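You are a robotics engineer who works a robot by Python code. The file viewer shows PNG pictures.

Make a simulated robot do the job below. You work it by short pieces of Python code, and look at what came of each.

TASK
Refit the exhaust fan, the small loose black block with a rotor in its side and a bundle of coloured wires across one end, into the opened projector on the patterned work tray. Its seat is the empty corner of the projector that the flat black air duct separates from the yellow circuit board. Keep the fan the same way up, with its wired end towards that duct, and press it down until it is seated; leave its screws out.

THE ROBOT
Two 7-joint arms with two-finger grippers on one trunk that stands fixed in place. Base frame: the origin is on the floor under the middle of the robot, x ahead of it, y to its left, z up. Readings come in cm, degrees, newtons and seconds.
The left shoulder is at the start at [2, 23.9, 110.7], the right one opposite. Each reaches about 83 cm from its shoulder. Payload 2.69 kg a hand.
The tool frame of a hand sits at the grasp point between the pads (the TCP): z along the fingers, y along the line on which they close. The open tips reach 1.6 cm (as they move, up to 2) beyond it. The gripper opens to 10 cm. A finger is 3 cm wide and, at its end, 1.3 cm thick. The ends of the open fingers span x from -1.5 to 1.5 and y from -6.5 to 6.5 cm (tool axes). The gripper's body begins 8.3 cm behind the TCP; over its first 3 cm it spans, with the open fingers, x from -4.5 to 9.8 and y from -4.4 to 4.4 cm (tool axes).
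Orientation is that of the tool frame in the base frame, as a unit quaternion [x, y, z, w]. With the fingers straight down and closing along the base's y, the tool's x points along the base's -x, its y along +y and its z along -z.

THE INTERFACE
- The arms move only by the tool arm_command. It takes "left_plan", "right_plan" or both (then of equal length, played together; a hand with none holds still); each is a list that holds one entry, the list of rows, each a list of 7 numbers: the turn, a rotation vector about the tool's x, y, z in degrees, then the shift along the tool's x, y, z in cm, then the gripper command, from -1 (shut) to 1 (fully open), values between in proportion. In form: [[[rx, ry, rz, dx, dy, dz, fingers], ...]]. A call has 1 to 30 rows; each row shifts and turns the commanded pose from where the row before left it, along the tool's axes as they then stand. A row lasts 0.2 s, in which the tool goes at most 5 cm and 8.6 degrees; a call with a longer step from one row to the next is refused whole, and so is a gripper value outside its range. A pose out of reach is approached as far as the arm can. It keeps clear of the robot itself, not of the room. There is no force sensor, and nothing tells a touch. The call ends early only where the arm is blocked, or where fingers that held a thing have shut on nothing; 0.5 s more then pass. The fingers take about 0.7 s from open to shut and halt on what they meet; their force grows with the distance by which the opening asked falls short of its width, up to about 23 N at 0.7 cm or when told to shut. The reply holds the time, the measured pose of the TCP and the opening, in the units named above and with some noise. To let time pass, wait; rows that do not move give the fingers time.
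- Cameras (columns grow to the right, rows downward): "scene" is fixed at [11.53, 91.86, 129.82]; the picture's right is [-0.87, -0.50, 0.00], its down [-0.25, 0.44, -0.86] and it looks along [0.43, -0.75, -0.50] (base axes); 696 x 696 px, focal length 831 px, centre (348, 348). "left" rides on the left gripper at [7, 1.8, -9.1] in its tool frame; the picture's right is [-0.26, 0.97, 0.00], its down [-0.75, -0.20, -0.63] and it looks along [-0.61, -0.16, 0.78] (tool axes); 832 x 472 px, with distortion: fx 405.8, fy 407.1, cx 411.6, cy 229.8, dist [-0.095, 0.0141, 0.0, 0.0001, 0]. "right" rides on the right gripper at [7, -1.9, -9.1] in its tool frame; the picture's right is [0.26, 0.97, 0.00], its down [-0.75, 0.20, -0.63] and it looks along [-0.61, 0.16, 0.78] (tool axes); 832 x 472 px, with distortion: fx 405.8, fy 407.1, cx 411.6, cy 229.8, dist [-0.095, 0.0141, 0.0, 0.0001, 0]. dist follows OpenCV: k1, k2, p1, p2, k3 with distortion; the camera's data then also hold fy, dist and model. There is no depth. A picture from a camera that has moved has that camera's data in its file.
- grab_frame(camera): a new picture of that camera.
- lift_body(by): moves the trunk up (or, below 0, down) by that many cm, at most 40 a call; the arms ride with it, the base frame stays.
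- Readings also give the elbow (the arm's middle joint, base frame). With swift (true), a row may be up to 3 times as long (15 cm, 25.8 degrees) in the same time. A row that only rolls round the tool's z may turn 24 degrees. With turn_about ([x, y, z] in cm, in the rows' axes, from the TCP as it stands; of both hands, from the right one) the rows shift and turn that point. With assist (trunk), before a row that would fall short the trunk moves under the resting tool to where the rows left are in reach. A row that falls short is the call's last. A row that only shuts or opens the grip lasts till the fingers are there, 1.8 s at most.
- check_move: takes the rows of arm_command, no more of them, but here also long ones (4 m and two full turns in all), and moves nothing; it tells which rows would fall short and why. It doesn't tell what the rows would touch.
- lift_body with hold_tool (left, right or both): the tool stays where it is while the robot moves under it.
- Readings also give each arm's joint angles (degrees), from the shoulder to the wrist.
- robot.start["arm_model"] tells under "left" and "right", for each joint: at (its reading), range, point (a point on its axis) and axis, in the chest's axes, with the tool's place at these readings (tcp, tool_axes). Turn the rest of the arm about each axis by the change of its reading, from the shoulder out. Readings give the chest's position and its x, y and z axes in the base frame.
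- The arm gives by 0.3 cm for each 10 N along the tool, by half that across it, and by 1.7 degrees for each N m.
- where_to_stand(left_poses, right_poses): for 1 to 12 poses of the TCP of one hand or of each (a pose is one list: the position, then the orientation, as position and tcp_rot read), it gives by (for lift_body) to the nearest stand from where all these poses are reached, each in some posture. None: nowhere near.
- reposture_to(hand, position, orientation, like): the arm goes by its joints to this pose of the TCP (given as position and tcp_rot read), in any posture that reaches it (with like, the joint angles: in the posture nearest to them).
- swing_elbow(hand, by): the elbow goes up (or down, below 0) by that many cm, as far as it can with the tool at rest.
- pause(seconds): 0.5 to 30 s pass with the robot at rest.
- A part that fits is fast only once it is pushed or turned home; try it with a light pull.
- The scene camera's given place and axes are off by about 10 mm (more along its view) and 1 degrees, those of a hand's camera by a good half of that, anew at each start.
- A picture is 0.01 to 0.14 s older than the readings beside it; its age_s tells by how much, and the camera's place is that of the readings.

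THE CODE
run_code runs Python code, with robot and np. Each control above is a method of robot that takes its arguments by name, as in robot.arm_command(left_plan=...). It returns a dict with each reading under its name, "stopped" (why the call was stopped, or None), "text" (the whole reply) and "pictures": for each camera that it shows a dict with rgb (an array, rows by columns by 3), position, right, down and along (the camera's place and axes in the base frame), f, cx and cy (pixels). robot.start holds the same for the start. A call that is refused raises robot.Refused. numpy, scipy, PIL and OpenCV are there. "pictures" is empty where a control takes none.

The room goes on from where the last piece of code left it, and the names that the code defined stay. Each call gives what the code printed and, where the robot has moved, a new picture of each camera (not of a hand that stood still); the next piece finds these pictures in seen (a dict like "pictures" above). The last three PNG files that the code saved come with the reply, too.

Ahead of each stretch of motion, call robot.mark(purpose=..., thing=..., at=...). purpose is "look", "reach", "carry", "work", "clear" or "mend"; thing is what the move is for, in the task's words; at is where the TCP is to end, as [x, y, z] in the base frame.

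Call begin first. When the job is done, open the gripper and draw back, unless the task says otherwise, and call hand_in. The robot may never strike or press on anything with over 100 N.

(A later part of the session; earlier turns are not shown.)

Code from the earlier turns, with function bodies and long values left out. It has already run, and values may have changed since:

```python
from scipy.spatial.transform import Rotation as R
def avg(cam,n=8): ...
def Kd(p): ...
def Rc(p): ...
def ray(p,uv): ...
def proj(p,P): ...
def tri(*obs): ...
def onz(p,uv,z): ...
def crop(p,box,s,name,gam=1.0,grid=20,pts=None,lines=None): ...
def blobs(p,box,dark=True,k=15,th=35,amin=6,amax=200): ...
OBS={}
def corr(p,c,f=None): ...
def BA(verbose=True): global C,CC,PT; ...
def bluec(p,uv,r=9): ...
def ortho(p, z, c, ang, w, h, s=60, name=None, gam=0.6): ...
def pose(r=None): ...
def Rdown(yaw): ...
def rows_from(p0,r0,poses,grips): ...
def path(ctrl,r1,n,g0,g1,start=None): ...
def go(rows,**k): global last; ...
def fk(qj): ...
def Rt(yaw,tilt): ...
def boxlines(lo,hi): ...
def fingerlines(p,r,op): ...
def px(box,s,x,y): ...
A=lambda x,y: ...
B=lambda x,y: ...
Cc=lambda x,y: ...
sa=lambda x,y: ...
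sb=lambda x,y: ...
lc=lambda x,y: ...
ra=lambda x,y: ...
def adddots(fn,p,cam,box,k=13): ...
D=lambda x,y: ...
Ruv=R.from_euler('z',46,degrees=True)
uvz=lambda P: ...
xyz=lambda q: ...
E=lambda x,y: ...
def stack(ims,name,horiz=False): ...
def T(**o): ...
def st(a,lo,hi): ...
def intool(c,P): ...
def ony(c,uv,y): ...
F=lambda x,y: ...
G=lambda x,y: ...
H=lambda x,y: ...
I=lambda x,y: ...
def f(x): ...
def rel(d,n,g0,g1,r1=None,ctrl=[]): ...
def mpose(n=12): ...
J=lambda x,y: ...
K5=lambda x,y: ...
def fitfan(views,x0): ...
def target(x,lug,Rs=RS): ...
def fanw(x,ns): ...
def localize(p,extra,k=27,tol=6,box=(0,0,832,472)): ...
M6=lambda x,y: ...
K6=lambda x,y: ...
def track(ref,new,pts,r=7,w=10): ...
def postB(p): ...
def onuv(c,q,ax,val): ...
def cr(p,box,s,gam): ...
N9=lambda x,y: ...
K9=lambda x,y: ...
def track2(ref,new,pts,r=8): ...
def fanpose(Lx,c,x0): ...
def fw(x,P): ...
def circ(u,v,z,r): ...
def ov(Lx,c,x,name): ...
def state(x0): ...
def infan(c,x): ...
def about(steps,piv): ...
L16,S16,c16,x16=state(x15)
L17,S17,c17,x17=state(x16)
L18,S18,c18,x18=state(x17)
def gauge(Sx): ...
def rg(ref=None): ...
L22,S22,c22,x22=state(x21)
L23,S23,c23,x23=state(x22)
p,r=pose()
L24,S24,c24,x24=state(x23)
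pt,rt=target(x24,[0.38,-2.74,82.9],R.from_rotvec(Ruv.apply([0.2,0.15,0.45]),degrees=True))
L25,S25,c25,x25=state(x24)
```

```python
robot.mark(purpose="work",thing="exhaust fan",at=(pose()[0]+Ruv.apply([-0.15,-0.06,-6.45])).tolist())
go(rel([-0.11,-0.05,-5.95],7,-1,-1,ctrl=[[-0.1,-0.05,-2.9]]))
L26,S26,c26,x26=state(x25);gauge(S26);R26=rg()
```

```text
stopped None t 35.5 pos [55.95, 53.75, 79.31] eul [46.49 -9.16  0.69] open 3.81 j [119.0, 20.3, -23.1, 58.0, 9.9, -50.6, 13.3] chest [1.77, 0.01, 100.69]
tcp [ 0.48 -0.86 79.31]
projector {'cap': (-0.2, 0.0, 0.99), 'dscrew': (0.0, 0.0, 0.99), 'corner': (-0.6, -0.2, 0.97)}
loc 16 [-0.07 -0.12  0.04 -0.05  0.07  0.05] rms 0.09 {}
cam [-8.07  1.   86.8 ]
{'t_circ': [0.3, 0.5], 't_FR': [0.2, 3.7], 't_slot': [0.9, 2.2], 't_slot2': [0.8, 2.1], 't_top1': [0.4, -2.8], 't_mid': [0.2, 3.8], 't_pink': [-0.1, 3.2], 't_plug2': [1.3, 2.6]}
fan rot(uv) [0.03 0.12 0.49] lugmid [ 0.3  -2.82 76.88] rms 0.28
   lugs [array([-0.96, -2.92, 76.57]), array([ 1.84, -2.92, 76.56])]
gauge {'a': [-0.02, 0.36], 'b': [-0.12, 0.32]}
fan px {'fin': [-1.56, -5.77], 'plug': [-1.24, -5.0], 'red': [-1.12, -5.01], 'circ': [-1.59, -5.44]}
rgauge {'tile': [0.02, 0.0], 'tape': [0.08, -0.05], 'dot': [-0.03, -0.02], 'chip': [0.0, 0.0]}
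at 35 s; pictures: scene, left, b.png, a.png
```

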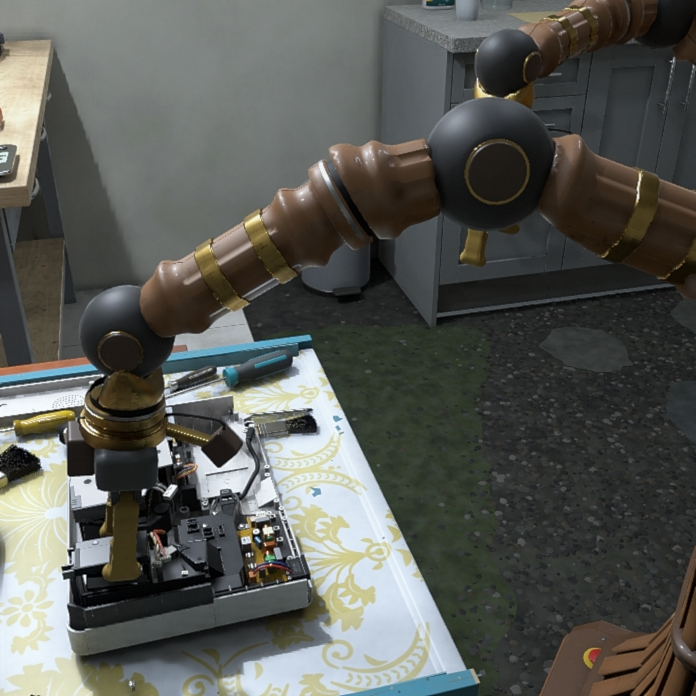

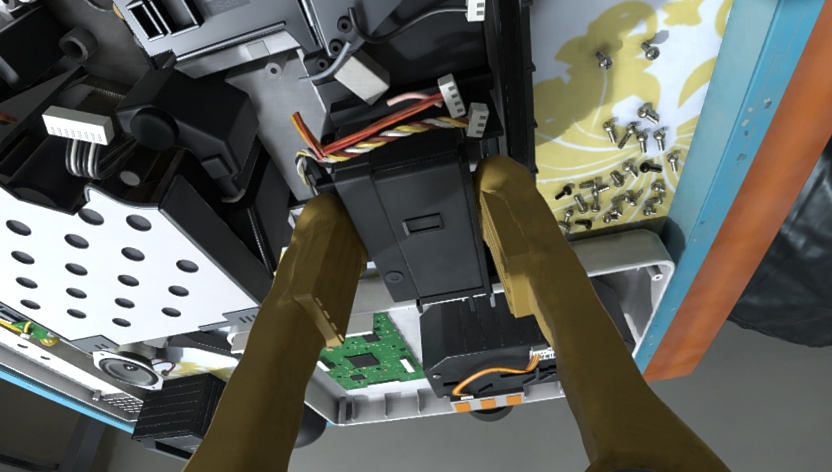

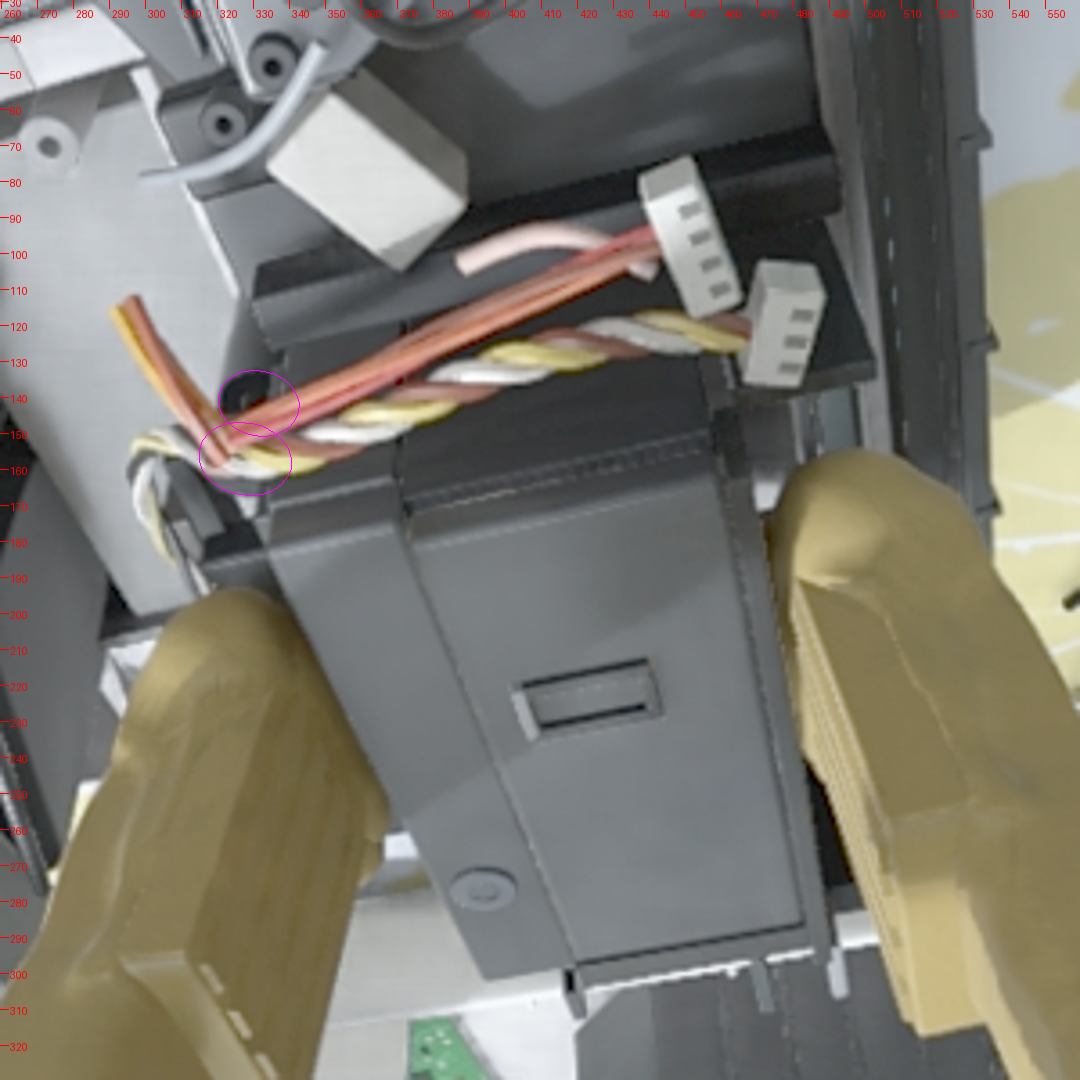

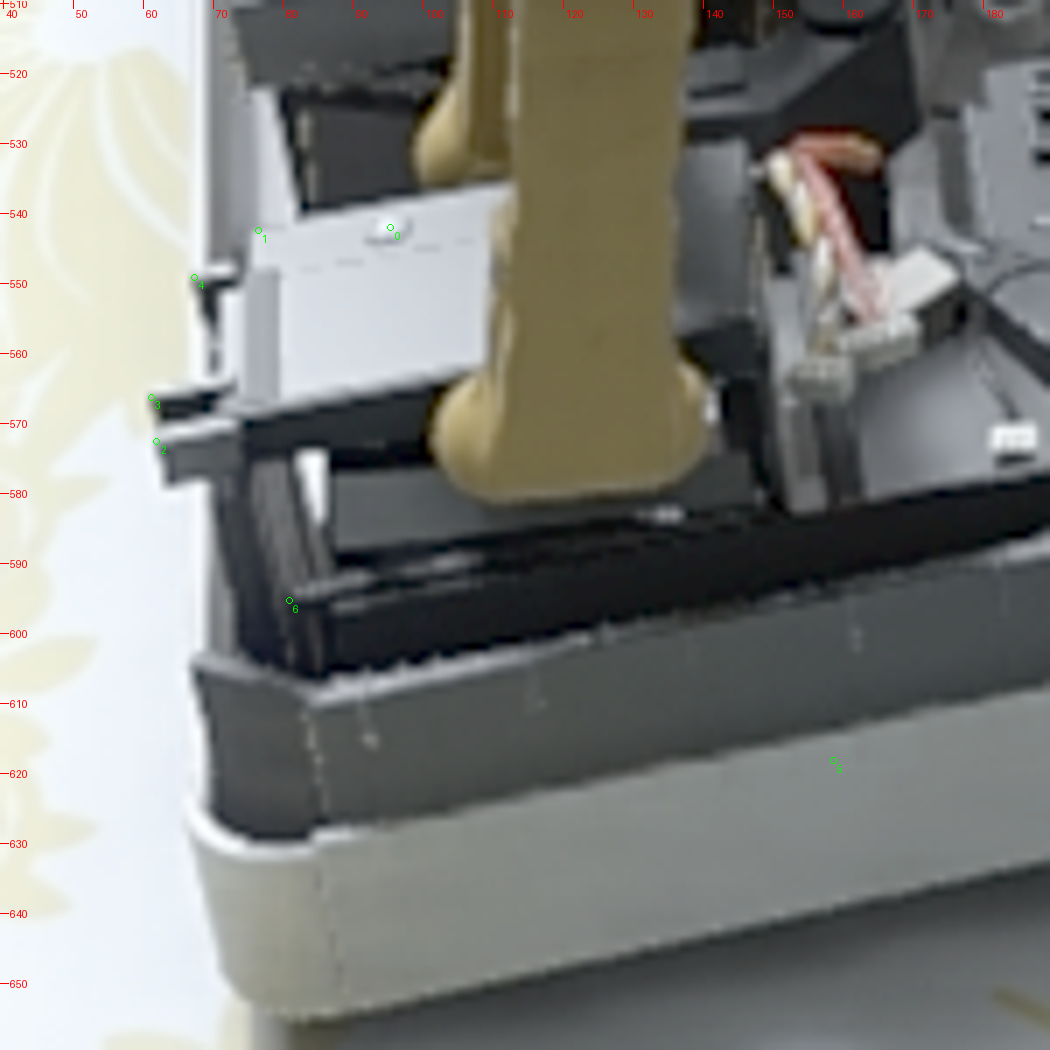

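```python
p,r=pose()
go(rows_from(p,r,[(p+Ruv.apply(d),r) for d in [[0.03,0.10,-0.04],[0.04,0.12,-0.18],[0.04,0.12,-0.42]]],[-1]*3))
L27,S27,c27,x27=state(x26);gauge(S27);R27=rg()
```

```text
stopped None t 36.2 pos [55.78, 53.83, 79.11] eul [46.39 -9.16  0.7 ] open 3.81 j [118.8, 20.5, -23.0, 58.0, 9.9, -50.4, 13.1] chest [1.74, -0.01, 100.69]
tcp [ 0.42 -0.68 79.11]
projector {'cap': (-0.2, 0.0, 0.99), 'dscrew': (0.0, 0.0, 0.99), 'corner': (-0.6, -0.2, 0.97)}
loc 15 [-0.04 -0.11  0.05 -0.07  0.1  -0.04] rms 0.09 {}
cam [-8.05  1.16 86.59]
{'t_circ': [0.3, 0.5], 't_FR': [0.2, 3.8], 't_slot': [0.9, 2.2], 't_slot2': [0.8, 2.1], 't_top1': [0.3, -2.6], 't_mid': [0.2, 3.8], 't_pink': [-0.1, 3.3], 't_plug2': [1.4, 2.7]}
fan rot(uv) [-0.01  0.09  0.47] lugmid [ 0.33 -2.67 76.68] rms 0.24
   lugs [array([-0.94, -2.77, 76.36]), array([ 1.86, -2.77, 76.36])]
gauge {'a': [0.18, 0.29], 'b': [0.07, 0.23]}
fan px {'fin': [-1.46, -2.64], 'plug': [-1.01, -1.98], 'red': [-1.03, -2.14], 'circ': [-1.38, -2.55]}
rgauge {'tile': [0.03, -0.03], 'tape': [0.09, -0.15], 'dot': [-0.2, -0.03], 'chip': [-0.15, 0.06]}
at 36 s; pictures: scene, b.png, a.png
```

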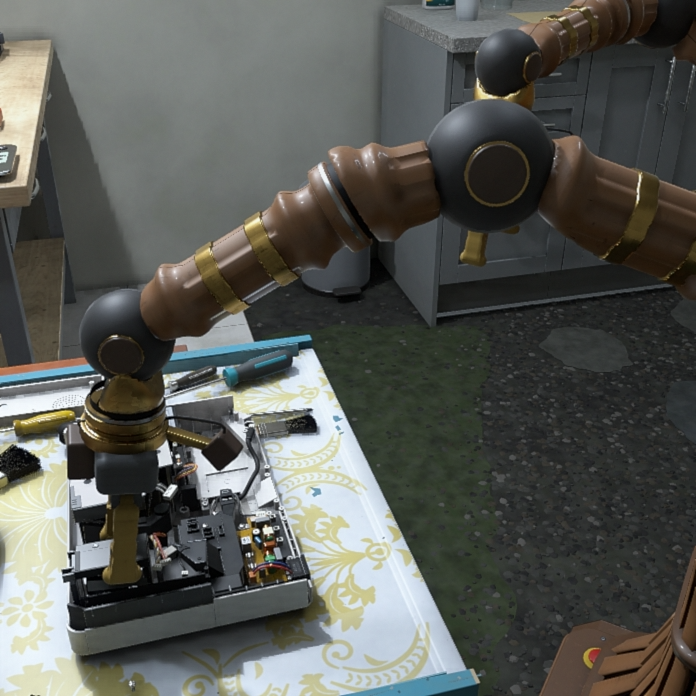

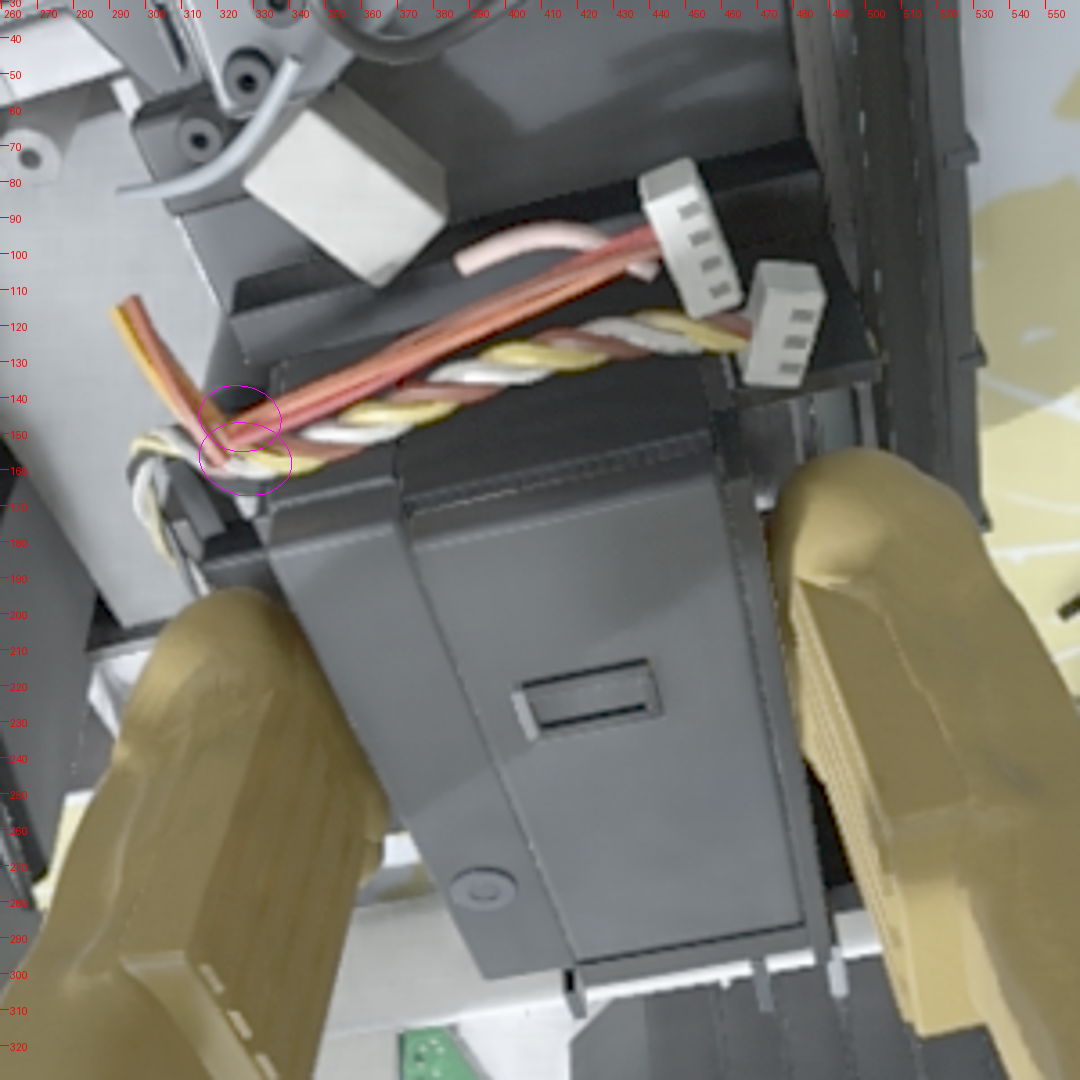

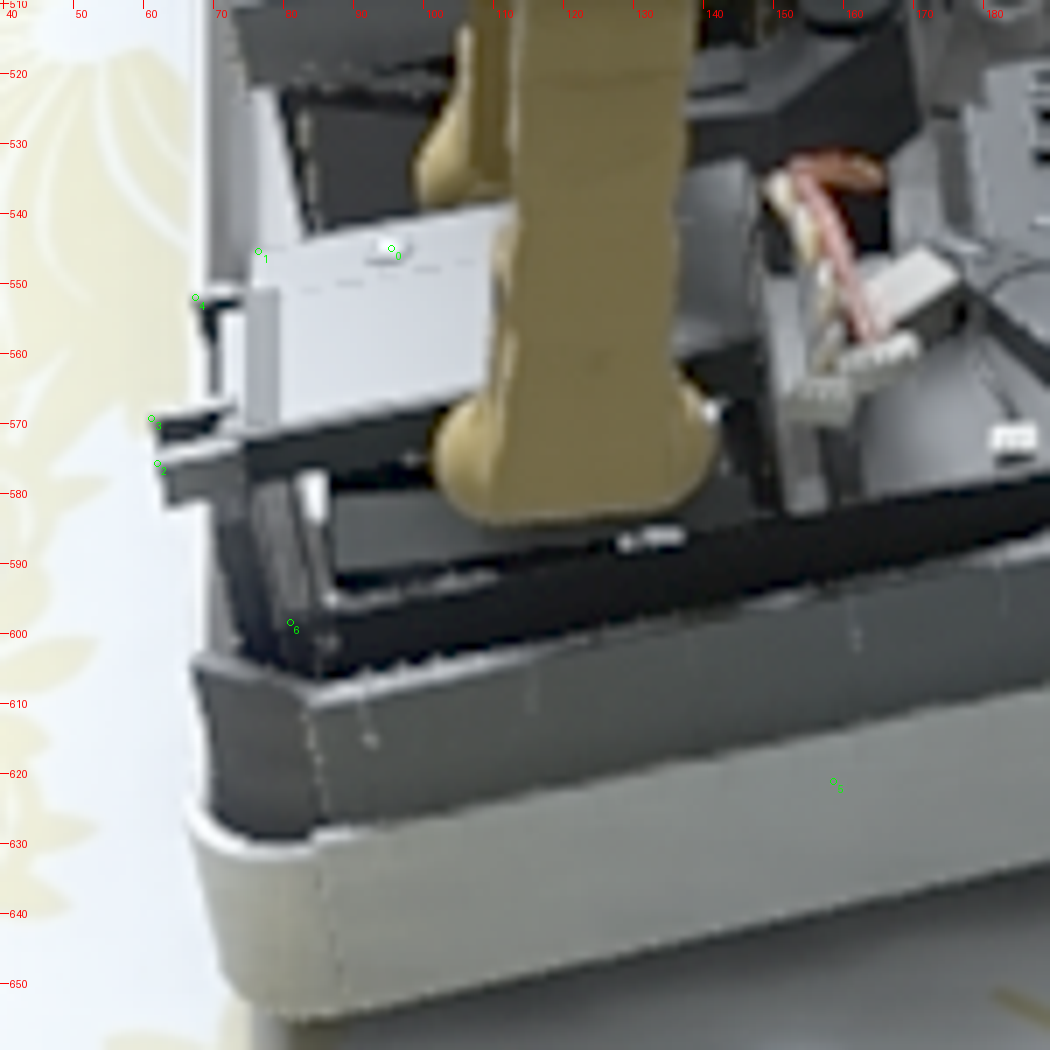

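```python
p,r=pose()
go(rows_from(p,r,[(p+Ruv.apply(d),r) for d in [[0,-0.07,0.03],[0,-0.13,0.03],[0,-0.17,0.03]]],[-1]*3))
L28,S28,c28,x28=state(x27);gauge(S28);R28=rg()
```

```text
stopped None t 37.1 pos [55.85, 53.79, 78.67] eul [46.63 -8.89  0.92] open 3.81 j [118.3, 20.4, -22.9, 57.6, 9.9, -50.6, 13.4] chest [1.76, 0.02, 100.68]
tcp [ 0.44 -0.76 78.67]
projector {'cap': (-0.2, 0.0, 0.99), 'dscrew': (0.0, 0.0, 0.99), 'corner': (-0.6, -0.2, 0.97)}
loc 14 [-0.02 -0.14  0.04 -0.07  0.14  0.03] rms 0.08 {}
cam [-8.03  1.04 86.32]
{'t_circ': [0.5, 0.5], 't_FR': [0.2, 3.8], 't_slot': [0.9, 2.3], 't_slot2': [0.9, 2.1], 't_top1': [0.3, -2.5], 't_mid': [0.3, 3.8], 't_pink': [1.2, 2.8], 't_plug2': [1.4, 2.7]}
fan rot(uv) [0.17 0.18 0.46] lugmid [ 0.32 -2.75 76.37] rms 0.34
   lugs [array([-0.94, -2.84, 76.06]), array([ 1.86, -2.84, 76.05])]
gauge {'a': [0.13, 0.41], 'b': [0.04, 0.31]}
fan px {'fin': [-0.75, -0.59], 'plug': [-0.69, -0.49], 'red': [-0.7, -0.5], 'circ': [-0.75, -0.59]}
rgauge {'tile': [-0.0, 0.03], 'tape': [-0.04, -0.07], 'dot': [-0.23, 0.2], 'chip': [-0.1, 0.18]}
at 37 s; pictures: scene, left, b.png, a.png
```

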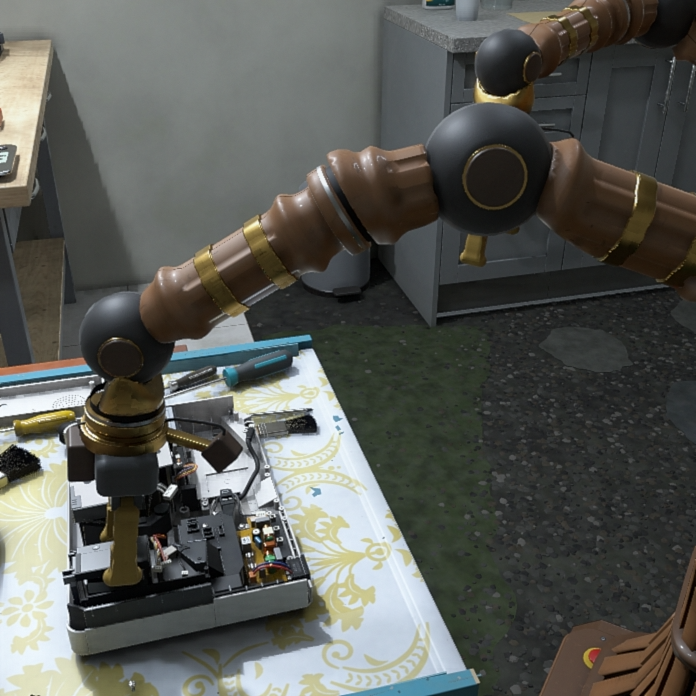

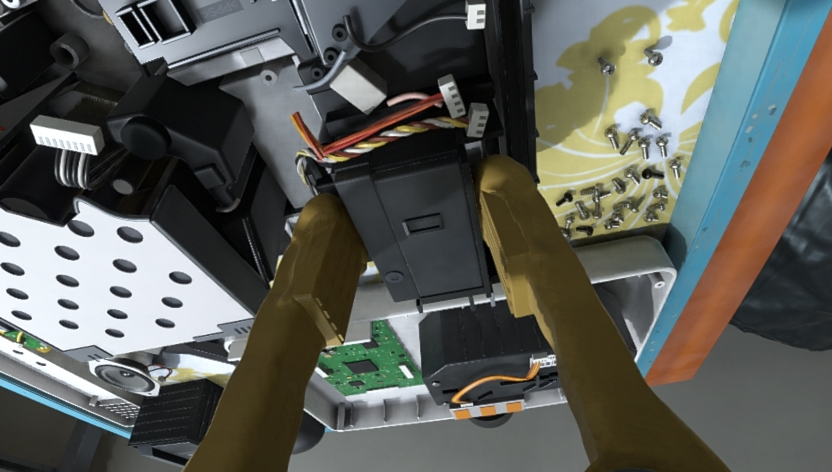

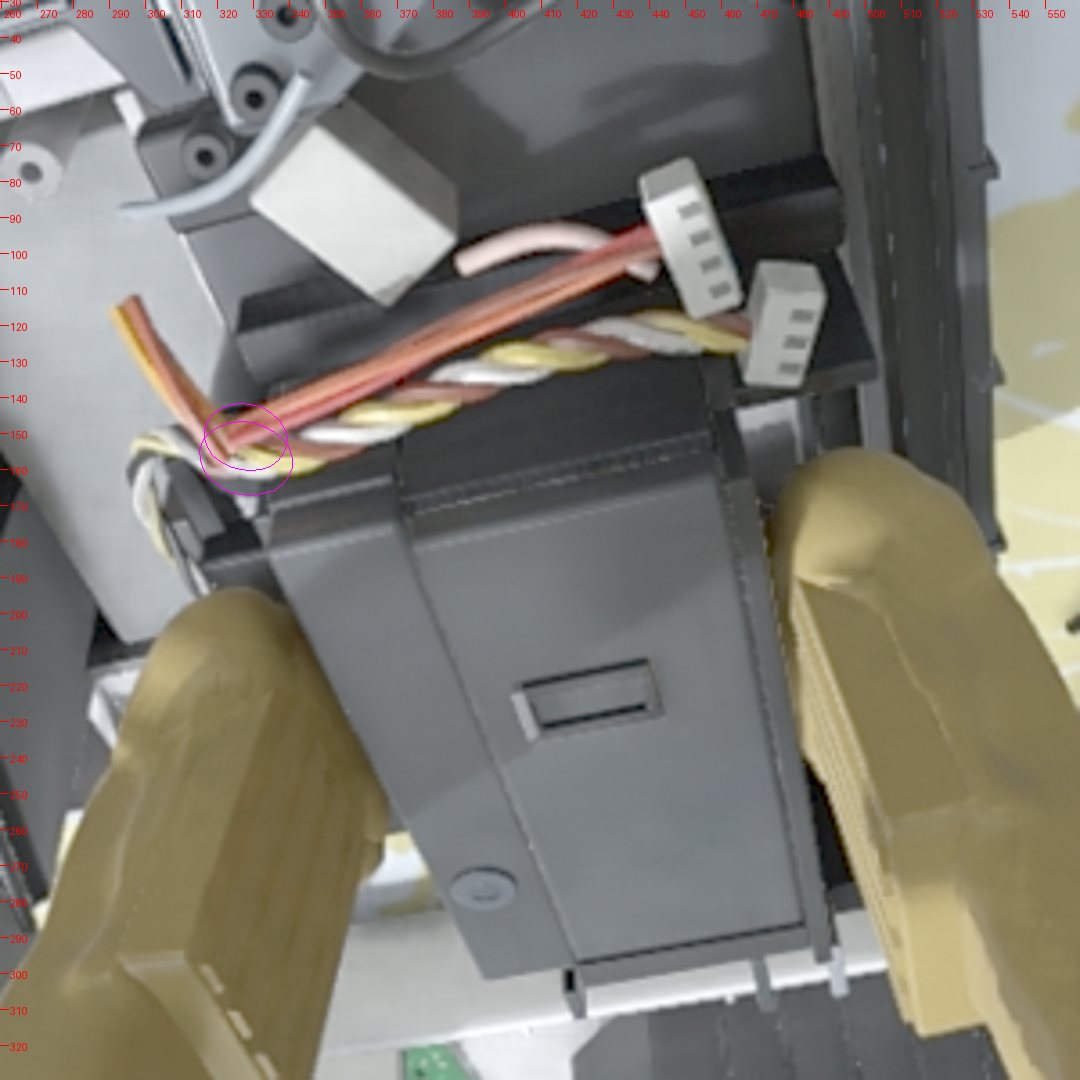

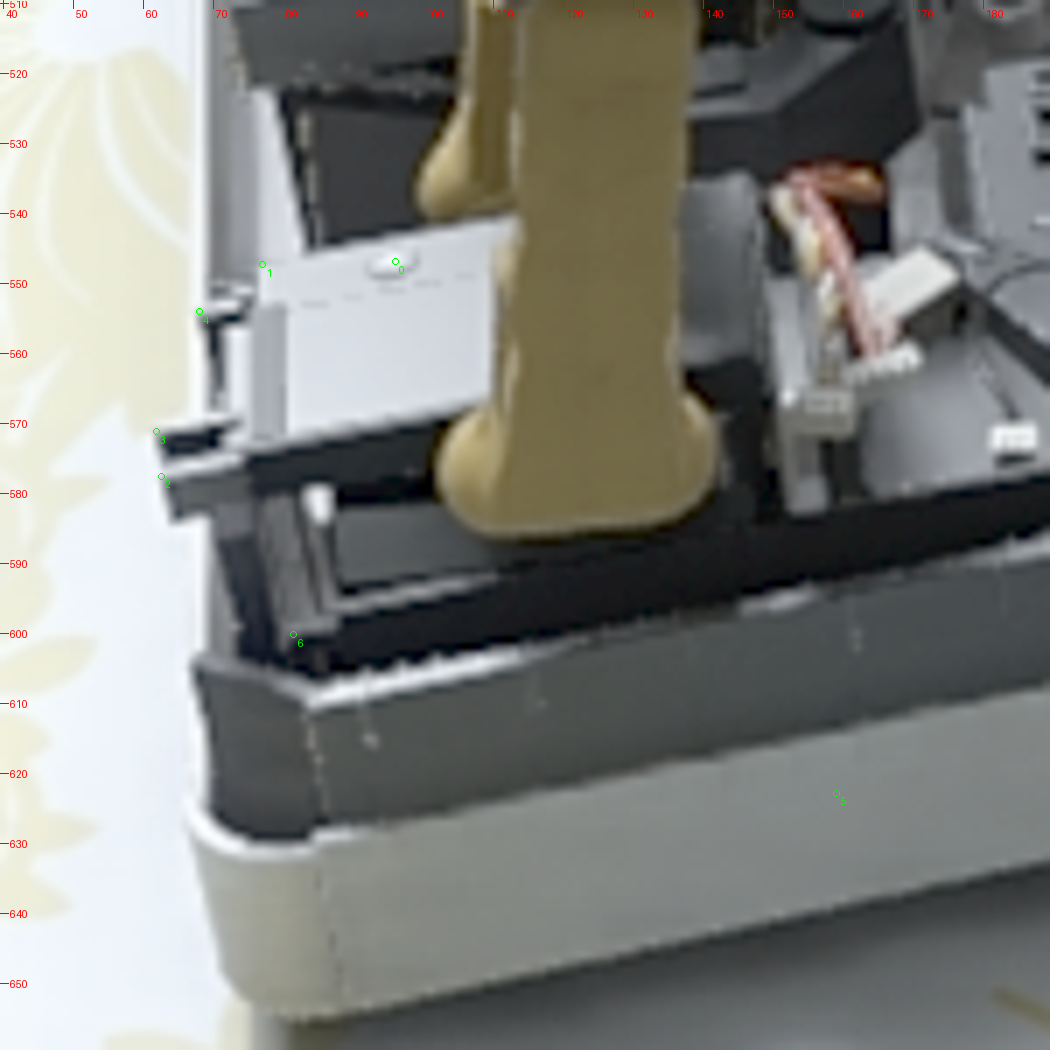

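```python
def fanpx(Sx,ref=None):
    d=track2(S18 if ref is None else ref,Sx,{'fin':(66,578),'plug':(166,562),'red':(160,536),'circ':(96,547),'wall':(84,628),'finger':(106,578),'wrist':(118,355)},r=6);print('px',{k:v.round(2).tolist() for k,v in d.items()})
fanpx(S22);fanpx(S28)
p,r=pose()
go(rows_from(p,r,[(p+Ruv.apply(d),r) for d in [[0.14,0.03,-0.03],[0.16,0.03,-0.25]]],[-1]*2))
L29,S29,c29,x29=state(x28);gauge(S29);R29=rg();fanpx(S29)
```

```text
px {'fin': [-0.79, -0.8], 'plug': [-0.76, -0.6], 'red': [-0.76, -0.65], 'circ': [-0.78, -0.68], 'wall': [0.0, 0.0], 'finger': [-0.69, -0.71], 'wrist': [0.03, -7.28]}
px {'fin': [-0.85, -0.48], 'plug': [-0.8, -0.47], 'red': [-0.83, -0.48], 'circ': [-0.87, -0.49], 'wall': [-0.07, 0.0], 'finger': [-0.79, -0.43], 'wrist': [1.73, -6.56]}
stopped None t 37.6 pos [55.85, 53.79, 78.66] eul [46.63 -8.89  0.92] open 3.81 j [118.1, 20.5, -22.9, 57.3, 9.9, -50.7, 13.4] chest [1.7, -0.02, 100.69]
tcp [ 0.44 -0.76 78.66]
projector {'cap': (-0.2, 0.0, 0.99), 'dscrew': (0.0, 0.0, 0.98), 'corner': (-0.6, -0.2, 0.97)}
loc 14 [-0.   -0.09  0.03 -0.07  0.14  0.04] rms 0.08 {}
cam [-8.04  1.04 86.31]
{'t_circ': [0.5, 0.5], 't_FR': [0.2, 3.7], 't_slot': [0.9, 2.2], 't_slot2': [0.9, 2.1], 't_top1': [0.4, -2.5], 't_mid': [0.4, 3.8], 't_pink': [1.3, 2.8], 't_plug2': [1.4, 2.7]}
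fan rot(uv) [0.19 0.18 0.45] lugmid [ 0.31 -2.75 76.37] rms 0.34
   lugs [array([-0.95, -2.84, 76.05]), array([ 1.85, -2.84, 76.04])]
gauge {'a': [0.5, 0.17], 'b': [0.39, 0.09]}
fan px {'fin': [-0.65, -0.59], 'plug': [-0.58, -0.45], 'red': [-0.57, -0.43], 'circ': [-0.73, -0.52]}
rgauge {'tile': [0.04, -0.05], 'tape': [0.19, -0.34], 'dot': [-0.56, -0.16], 'chip': [-0.4, 0.09]}
px {'fin': [-0.77, -0.48], 'plug': [-0.71, -0.42], 'red': [-0.72, -0.43], 'circ': [-0.8, -0.43], 'wall': [-0.09, -0.02], 'finger': [-0.65, -0.59], 'wrist': [1.24, -7.0]}
at 38 s; pictures: scene, b.png, a.png
```

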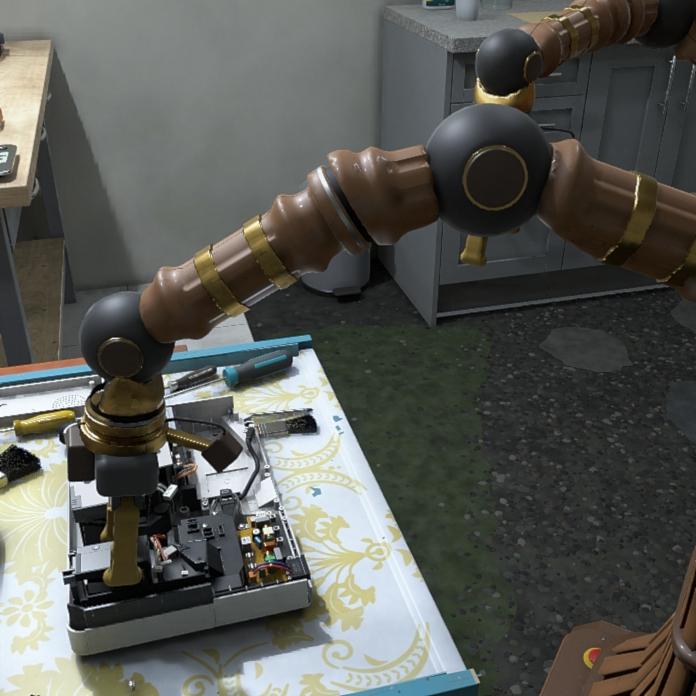

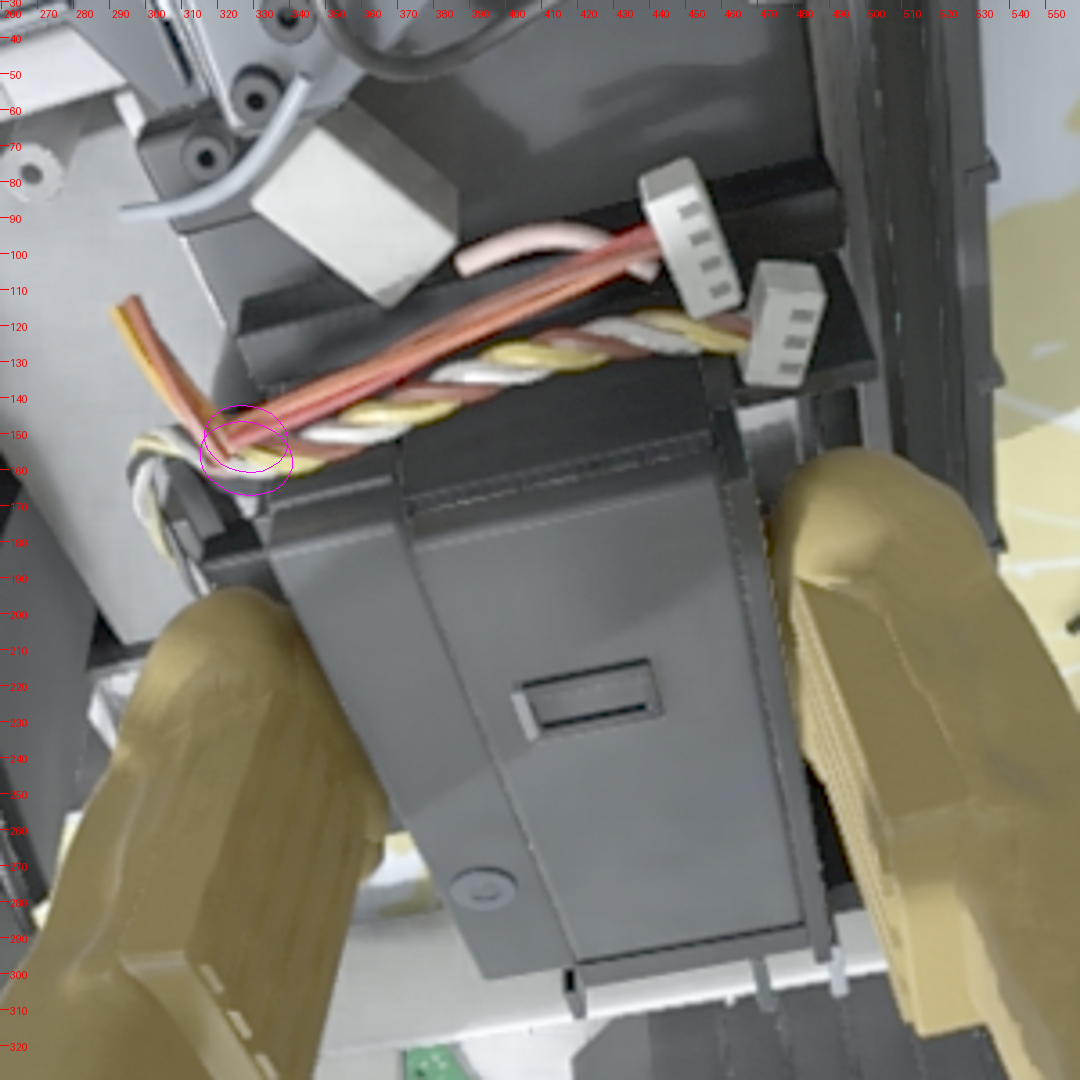

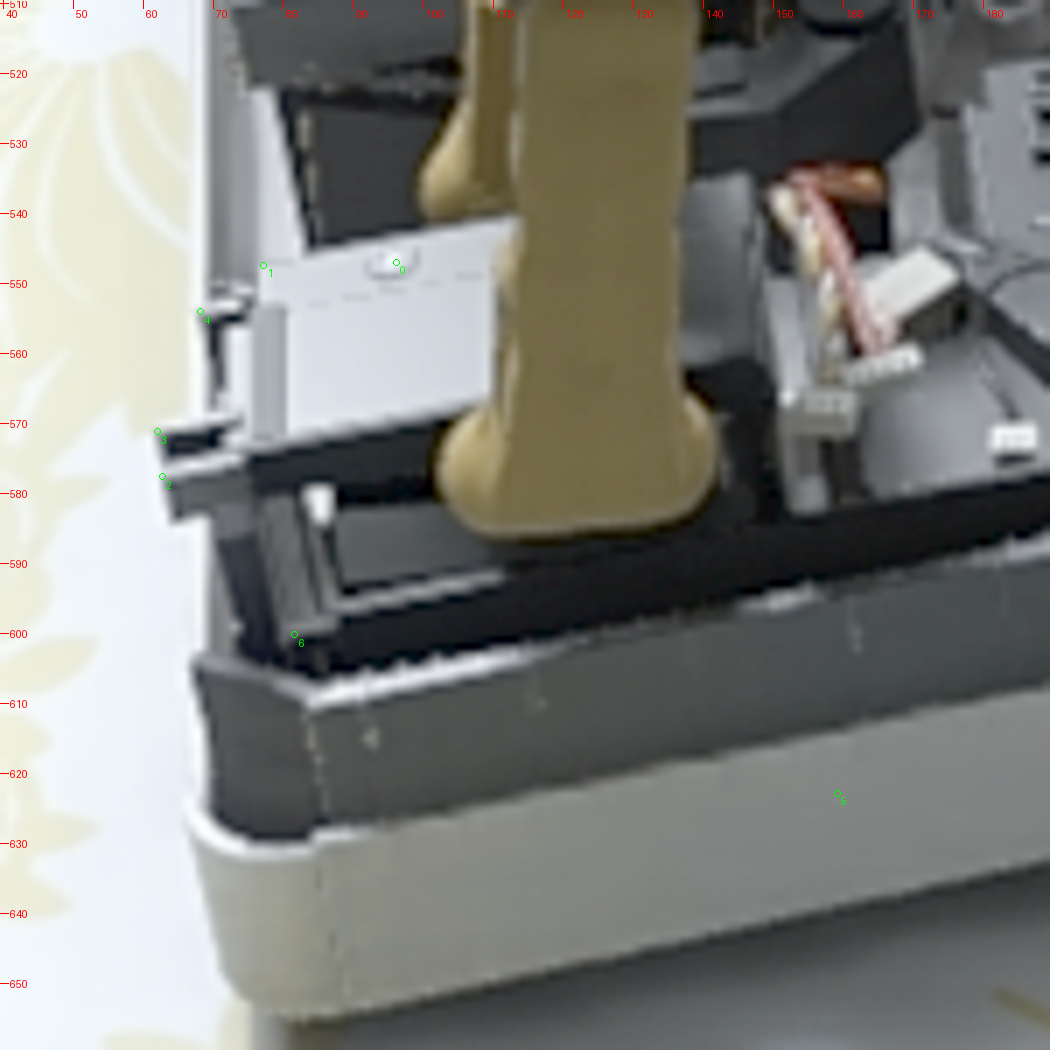

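```python
go(rel([0,0,-0.45],2,-1,-1))
L30,S30,c30,x30=state(x29);gauge(S30);R30=rg();fanpx(S30)
```

```text
stopped None t 38.2 pos [55.88, 53.72, 78.76] eul [46.47 -8.93  1.04] open 3.81 j [117.9, 20.5, -22.8, 57.2, 9.9, -50.6, 13.4] chest [1.74, -0.07, 100.7]
tcp [ 0.41 -0.83 78.76]
projector {'cap': (-0.2, 0.2, 0.99), 'dscrew': (0.0, 0.2, 0.99), 'corner': (-0.6, -0.2, 0.97)}
loc 14 [-0.01 -0.14  0.07 -0.03 -0.02 -0.03] rms 0.1 {}
cam [-8.07  1.04 86.27]
{'t_circ': [0.5, 0.5], 't_FR': [0.2, 3.7], 't_slot': [0.9, 2.2], 't_slot2': [0.9, 2.1], 't_top1': [0.4, -2.4], 't_mid': [0.4, 3.8], 't_pink': [1.3, 2.8], 't_plug2': [1.4, 2.7]}
fan rot(uv) [0.22 0.22 0.43] lugmid [ 0.27 -2.74 76.31] rms 0.34
   lugs [array([-0.99, -2.84, 76.  ]), array([ 1.81, -2.84, 75.99])]
gauge {'a': [0.79, 0.07], 'b': [0.8, 0.04]}
fan px {'fin': [-0.17, -0.15], 'plug': [-0.17, -0.14], 'red': [-0.14, 0.0], 'circ': [-0.58, -0.07]}
rgauge {'tile': [0.01, -0.16], 'tape': [0.3, -0.52], 'dot': [-0.87, -0.32], 'chip': [-0.53, 0.18]}
px {'fin': [-0.27, -0.06], 'plug': [-0.26, -0.13], 'red': [-0.27, 0.01], 'circ': [-0.48, -0.02], 'wall': [-0.07, 0.02], 'finger': [-0.12, -0.19], 'wrist': [2.69, -6.7]}
at 38 s; pictures: scene, b.png, a.png
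```

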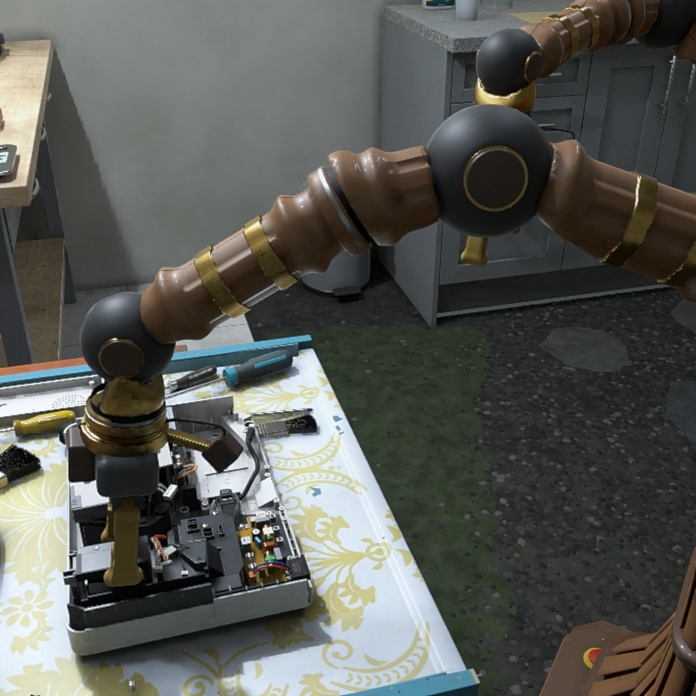

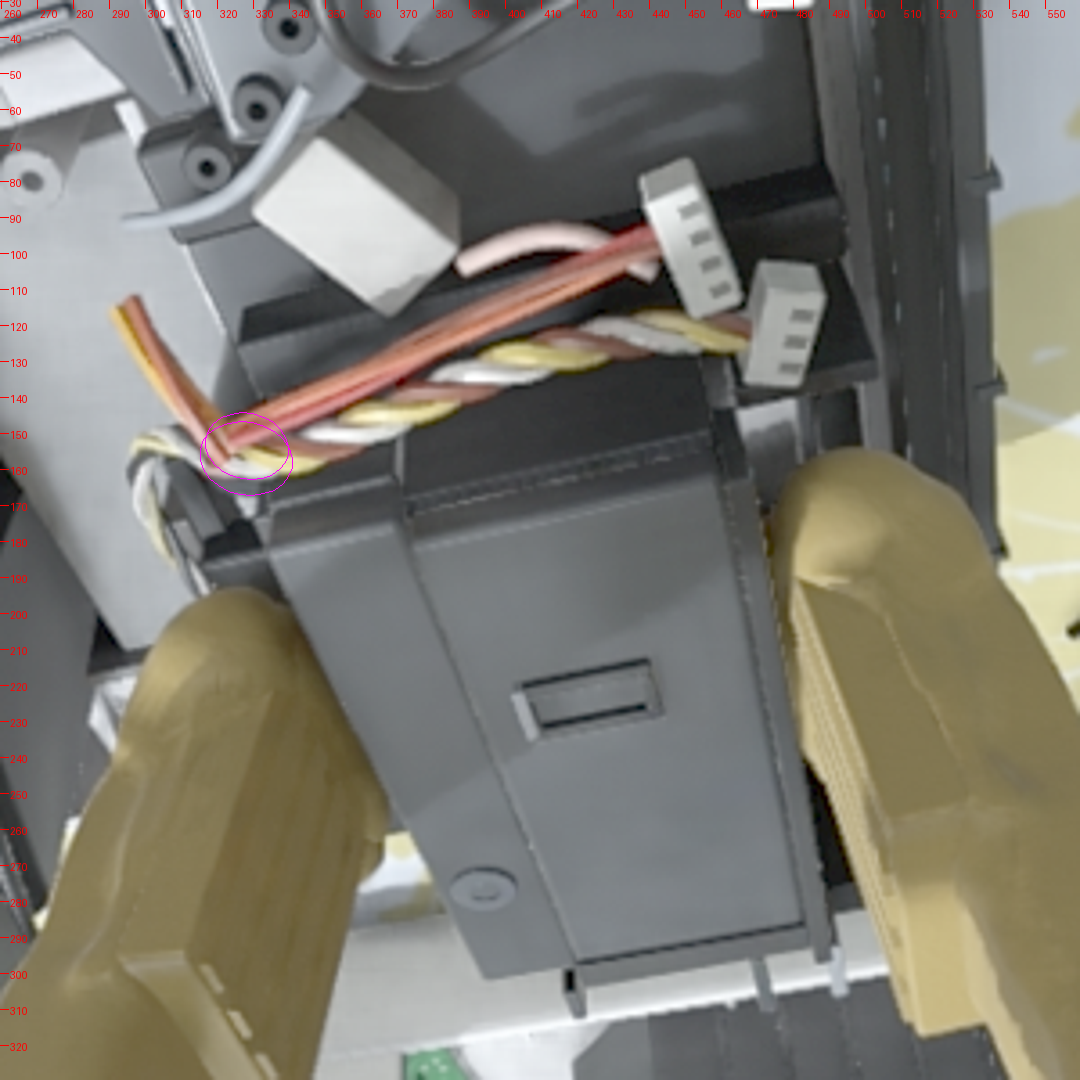

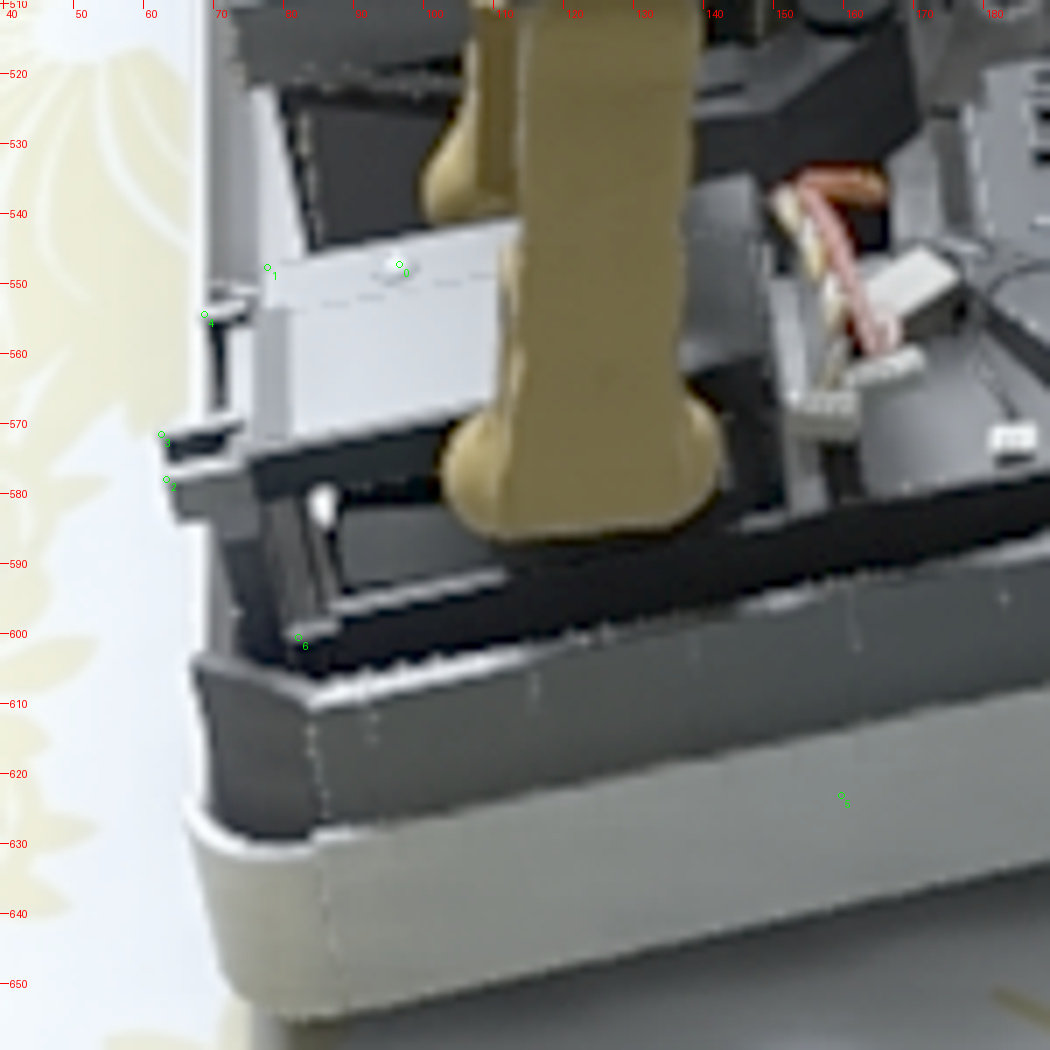

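```python
go(rel([0,0,-0.35],2,-1,-1)+[[0,0,0,0,0,0,-1]])
L31,S31,c31,x31=state(x30);gauge(S31);R31=rg();fanpx(S31)
```

```text
stopped None t 38.9 pos [55.88, 53.72, 78.76] eul [46.47 -8.93  1.04] open 3.81 j [117.6, 20.6, -22.7, 56.8, 10.0, -50.9, 13.4] chest [1.55, 0.03, 100.86]
tcp [ 0.41 -0.83 78.76]
projector {'cap': (-0.2, 0.2, 0.99), 'dscrew': (0.0, 0.0, 0.99), 'corner': (-0.6, -0.2, 0.98)}
loc 14 [-0.   -0.15  0.07 -0.03 -0.02 -0.04] rms 0.1 {}
cam [-8.07  1.04 86.26]
{'t_circ': [0.5, 0.5], 't_FR': [0.2, 3.7], 't_slot': [0.9, 2.2], 't_slot2': [0.9, 2.1], 't_top1': [0.4, -2.4], 't_mid': [0.4, 3.8], 't_pink': [1.3, 2.8], 't_plug2': [1.4, 2.7]}
fan rot(uv) [0.21 0.21 0.42] lugmid [ 0.27 -2.74 76.3 ] rms 0.33
   lugs [array([-1.  , -2.84, 75.99]), array([ 1.8 , -2.84, 75.98])]
gauge {'a': [1.58, -0.07], 'b': [1.54, -0.05]}
fan px {'fin': [-0.02, -0.1], 'plug': [-0.0, -0.13], 'red': [-0.05, -0.02], 'circ': [-0.25, -0.03]}
rgauge {'tile': [-0.01, -0.24], 'tape': [0.3, -0.83], 'dot': [-1.24, -0.56], 'chip': [-0.84, 0.35]}
px {'fin': [-0.1, -0.02], 'plug': [-0.11, -0.11], 'red': [-0.18, -0.0], 'circ': [-0.16, 0.0], 'wall': [-0.06, -0.04], 'finger': [-0.04, -0.05], 'wrist': [2.83, -6.45]}
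at 39 s; pictures: scene, b.png, a.png
```

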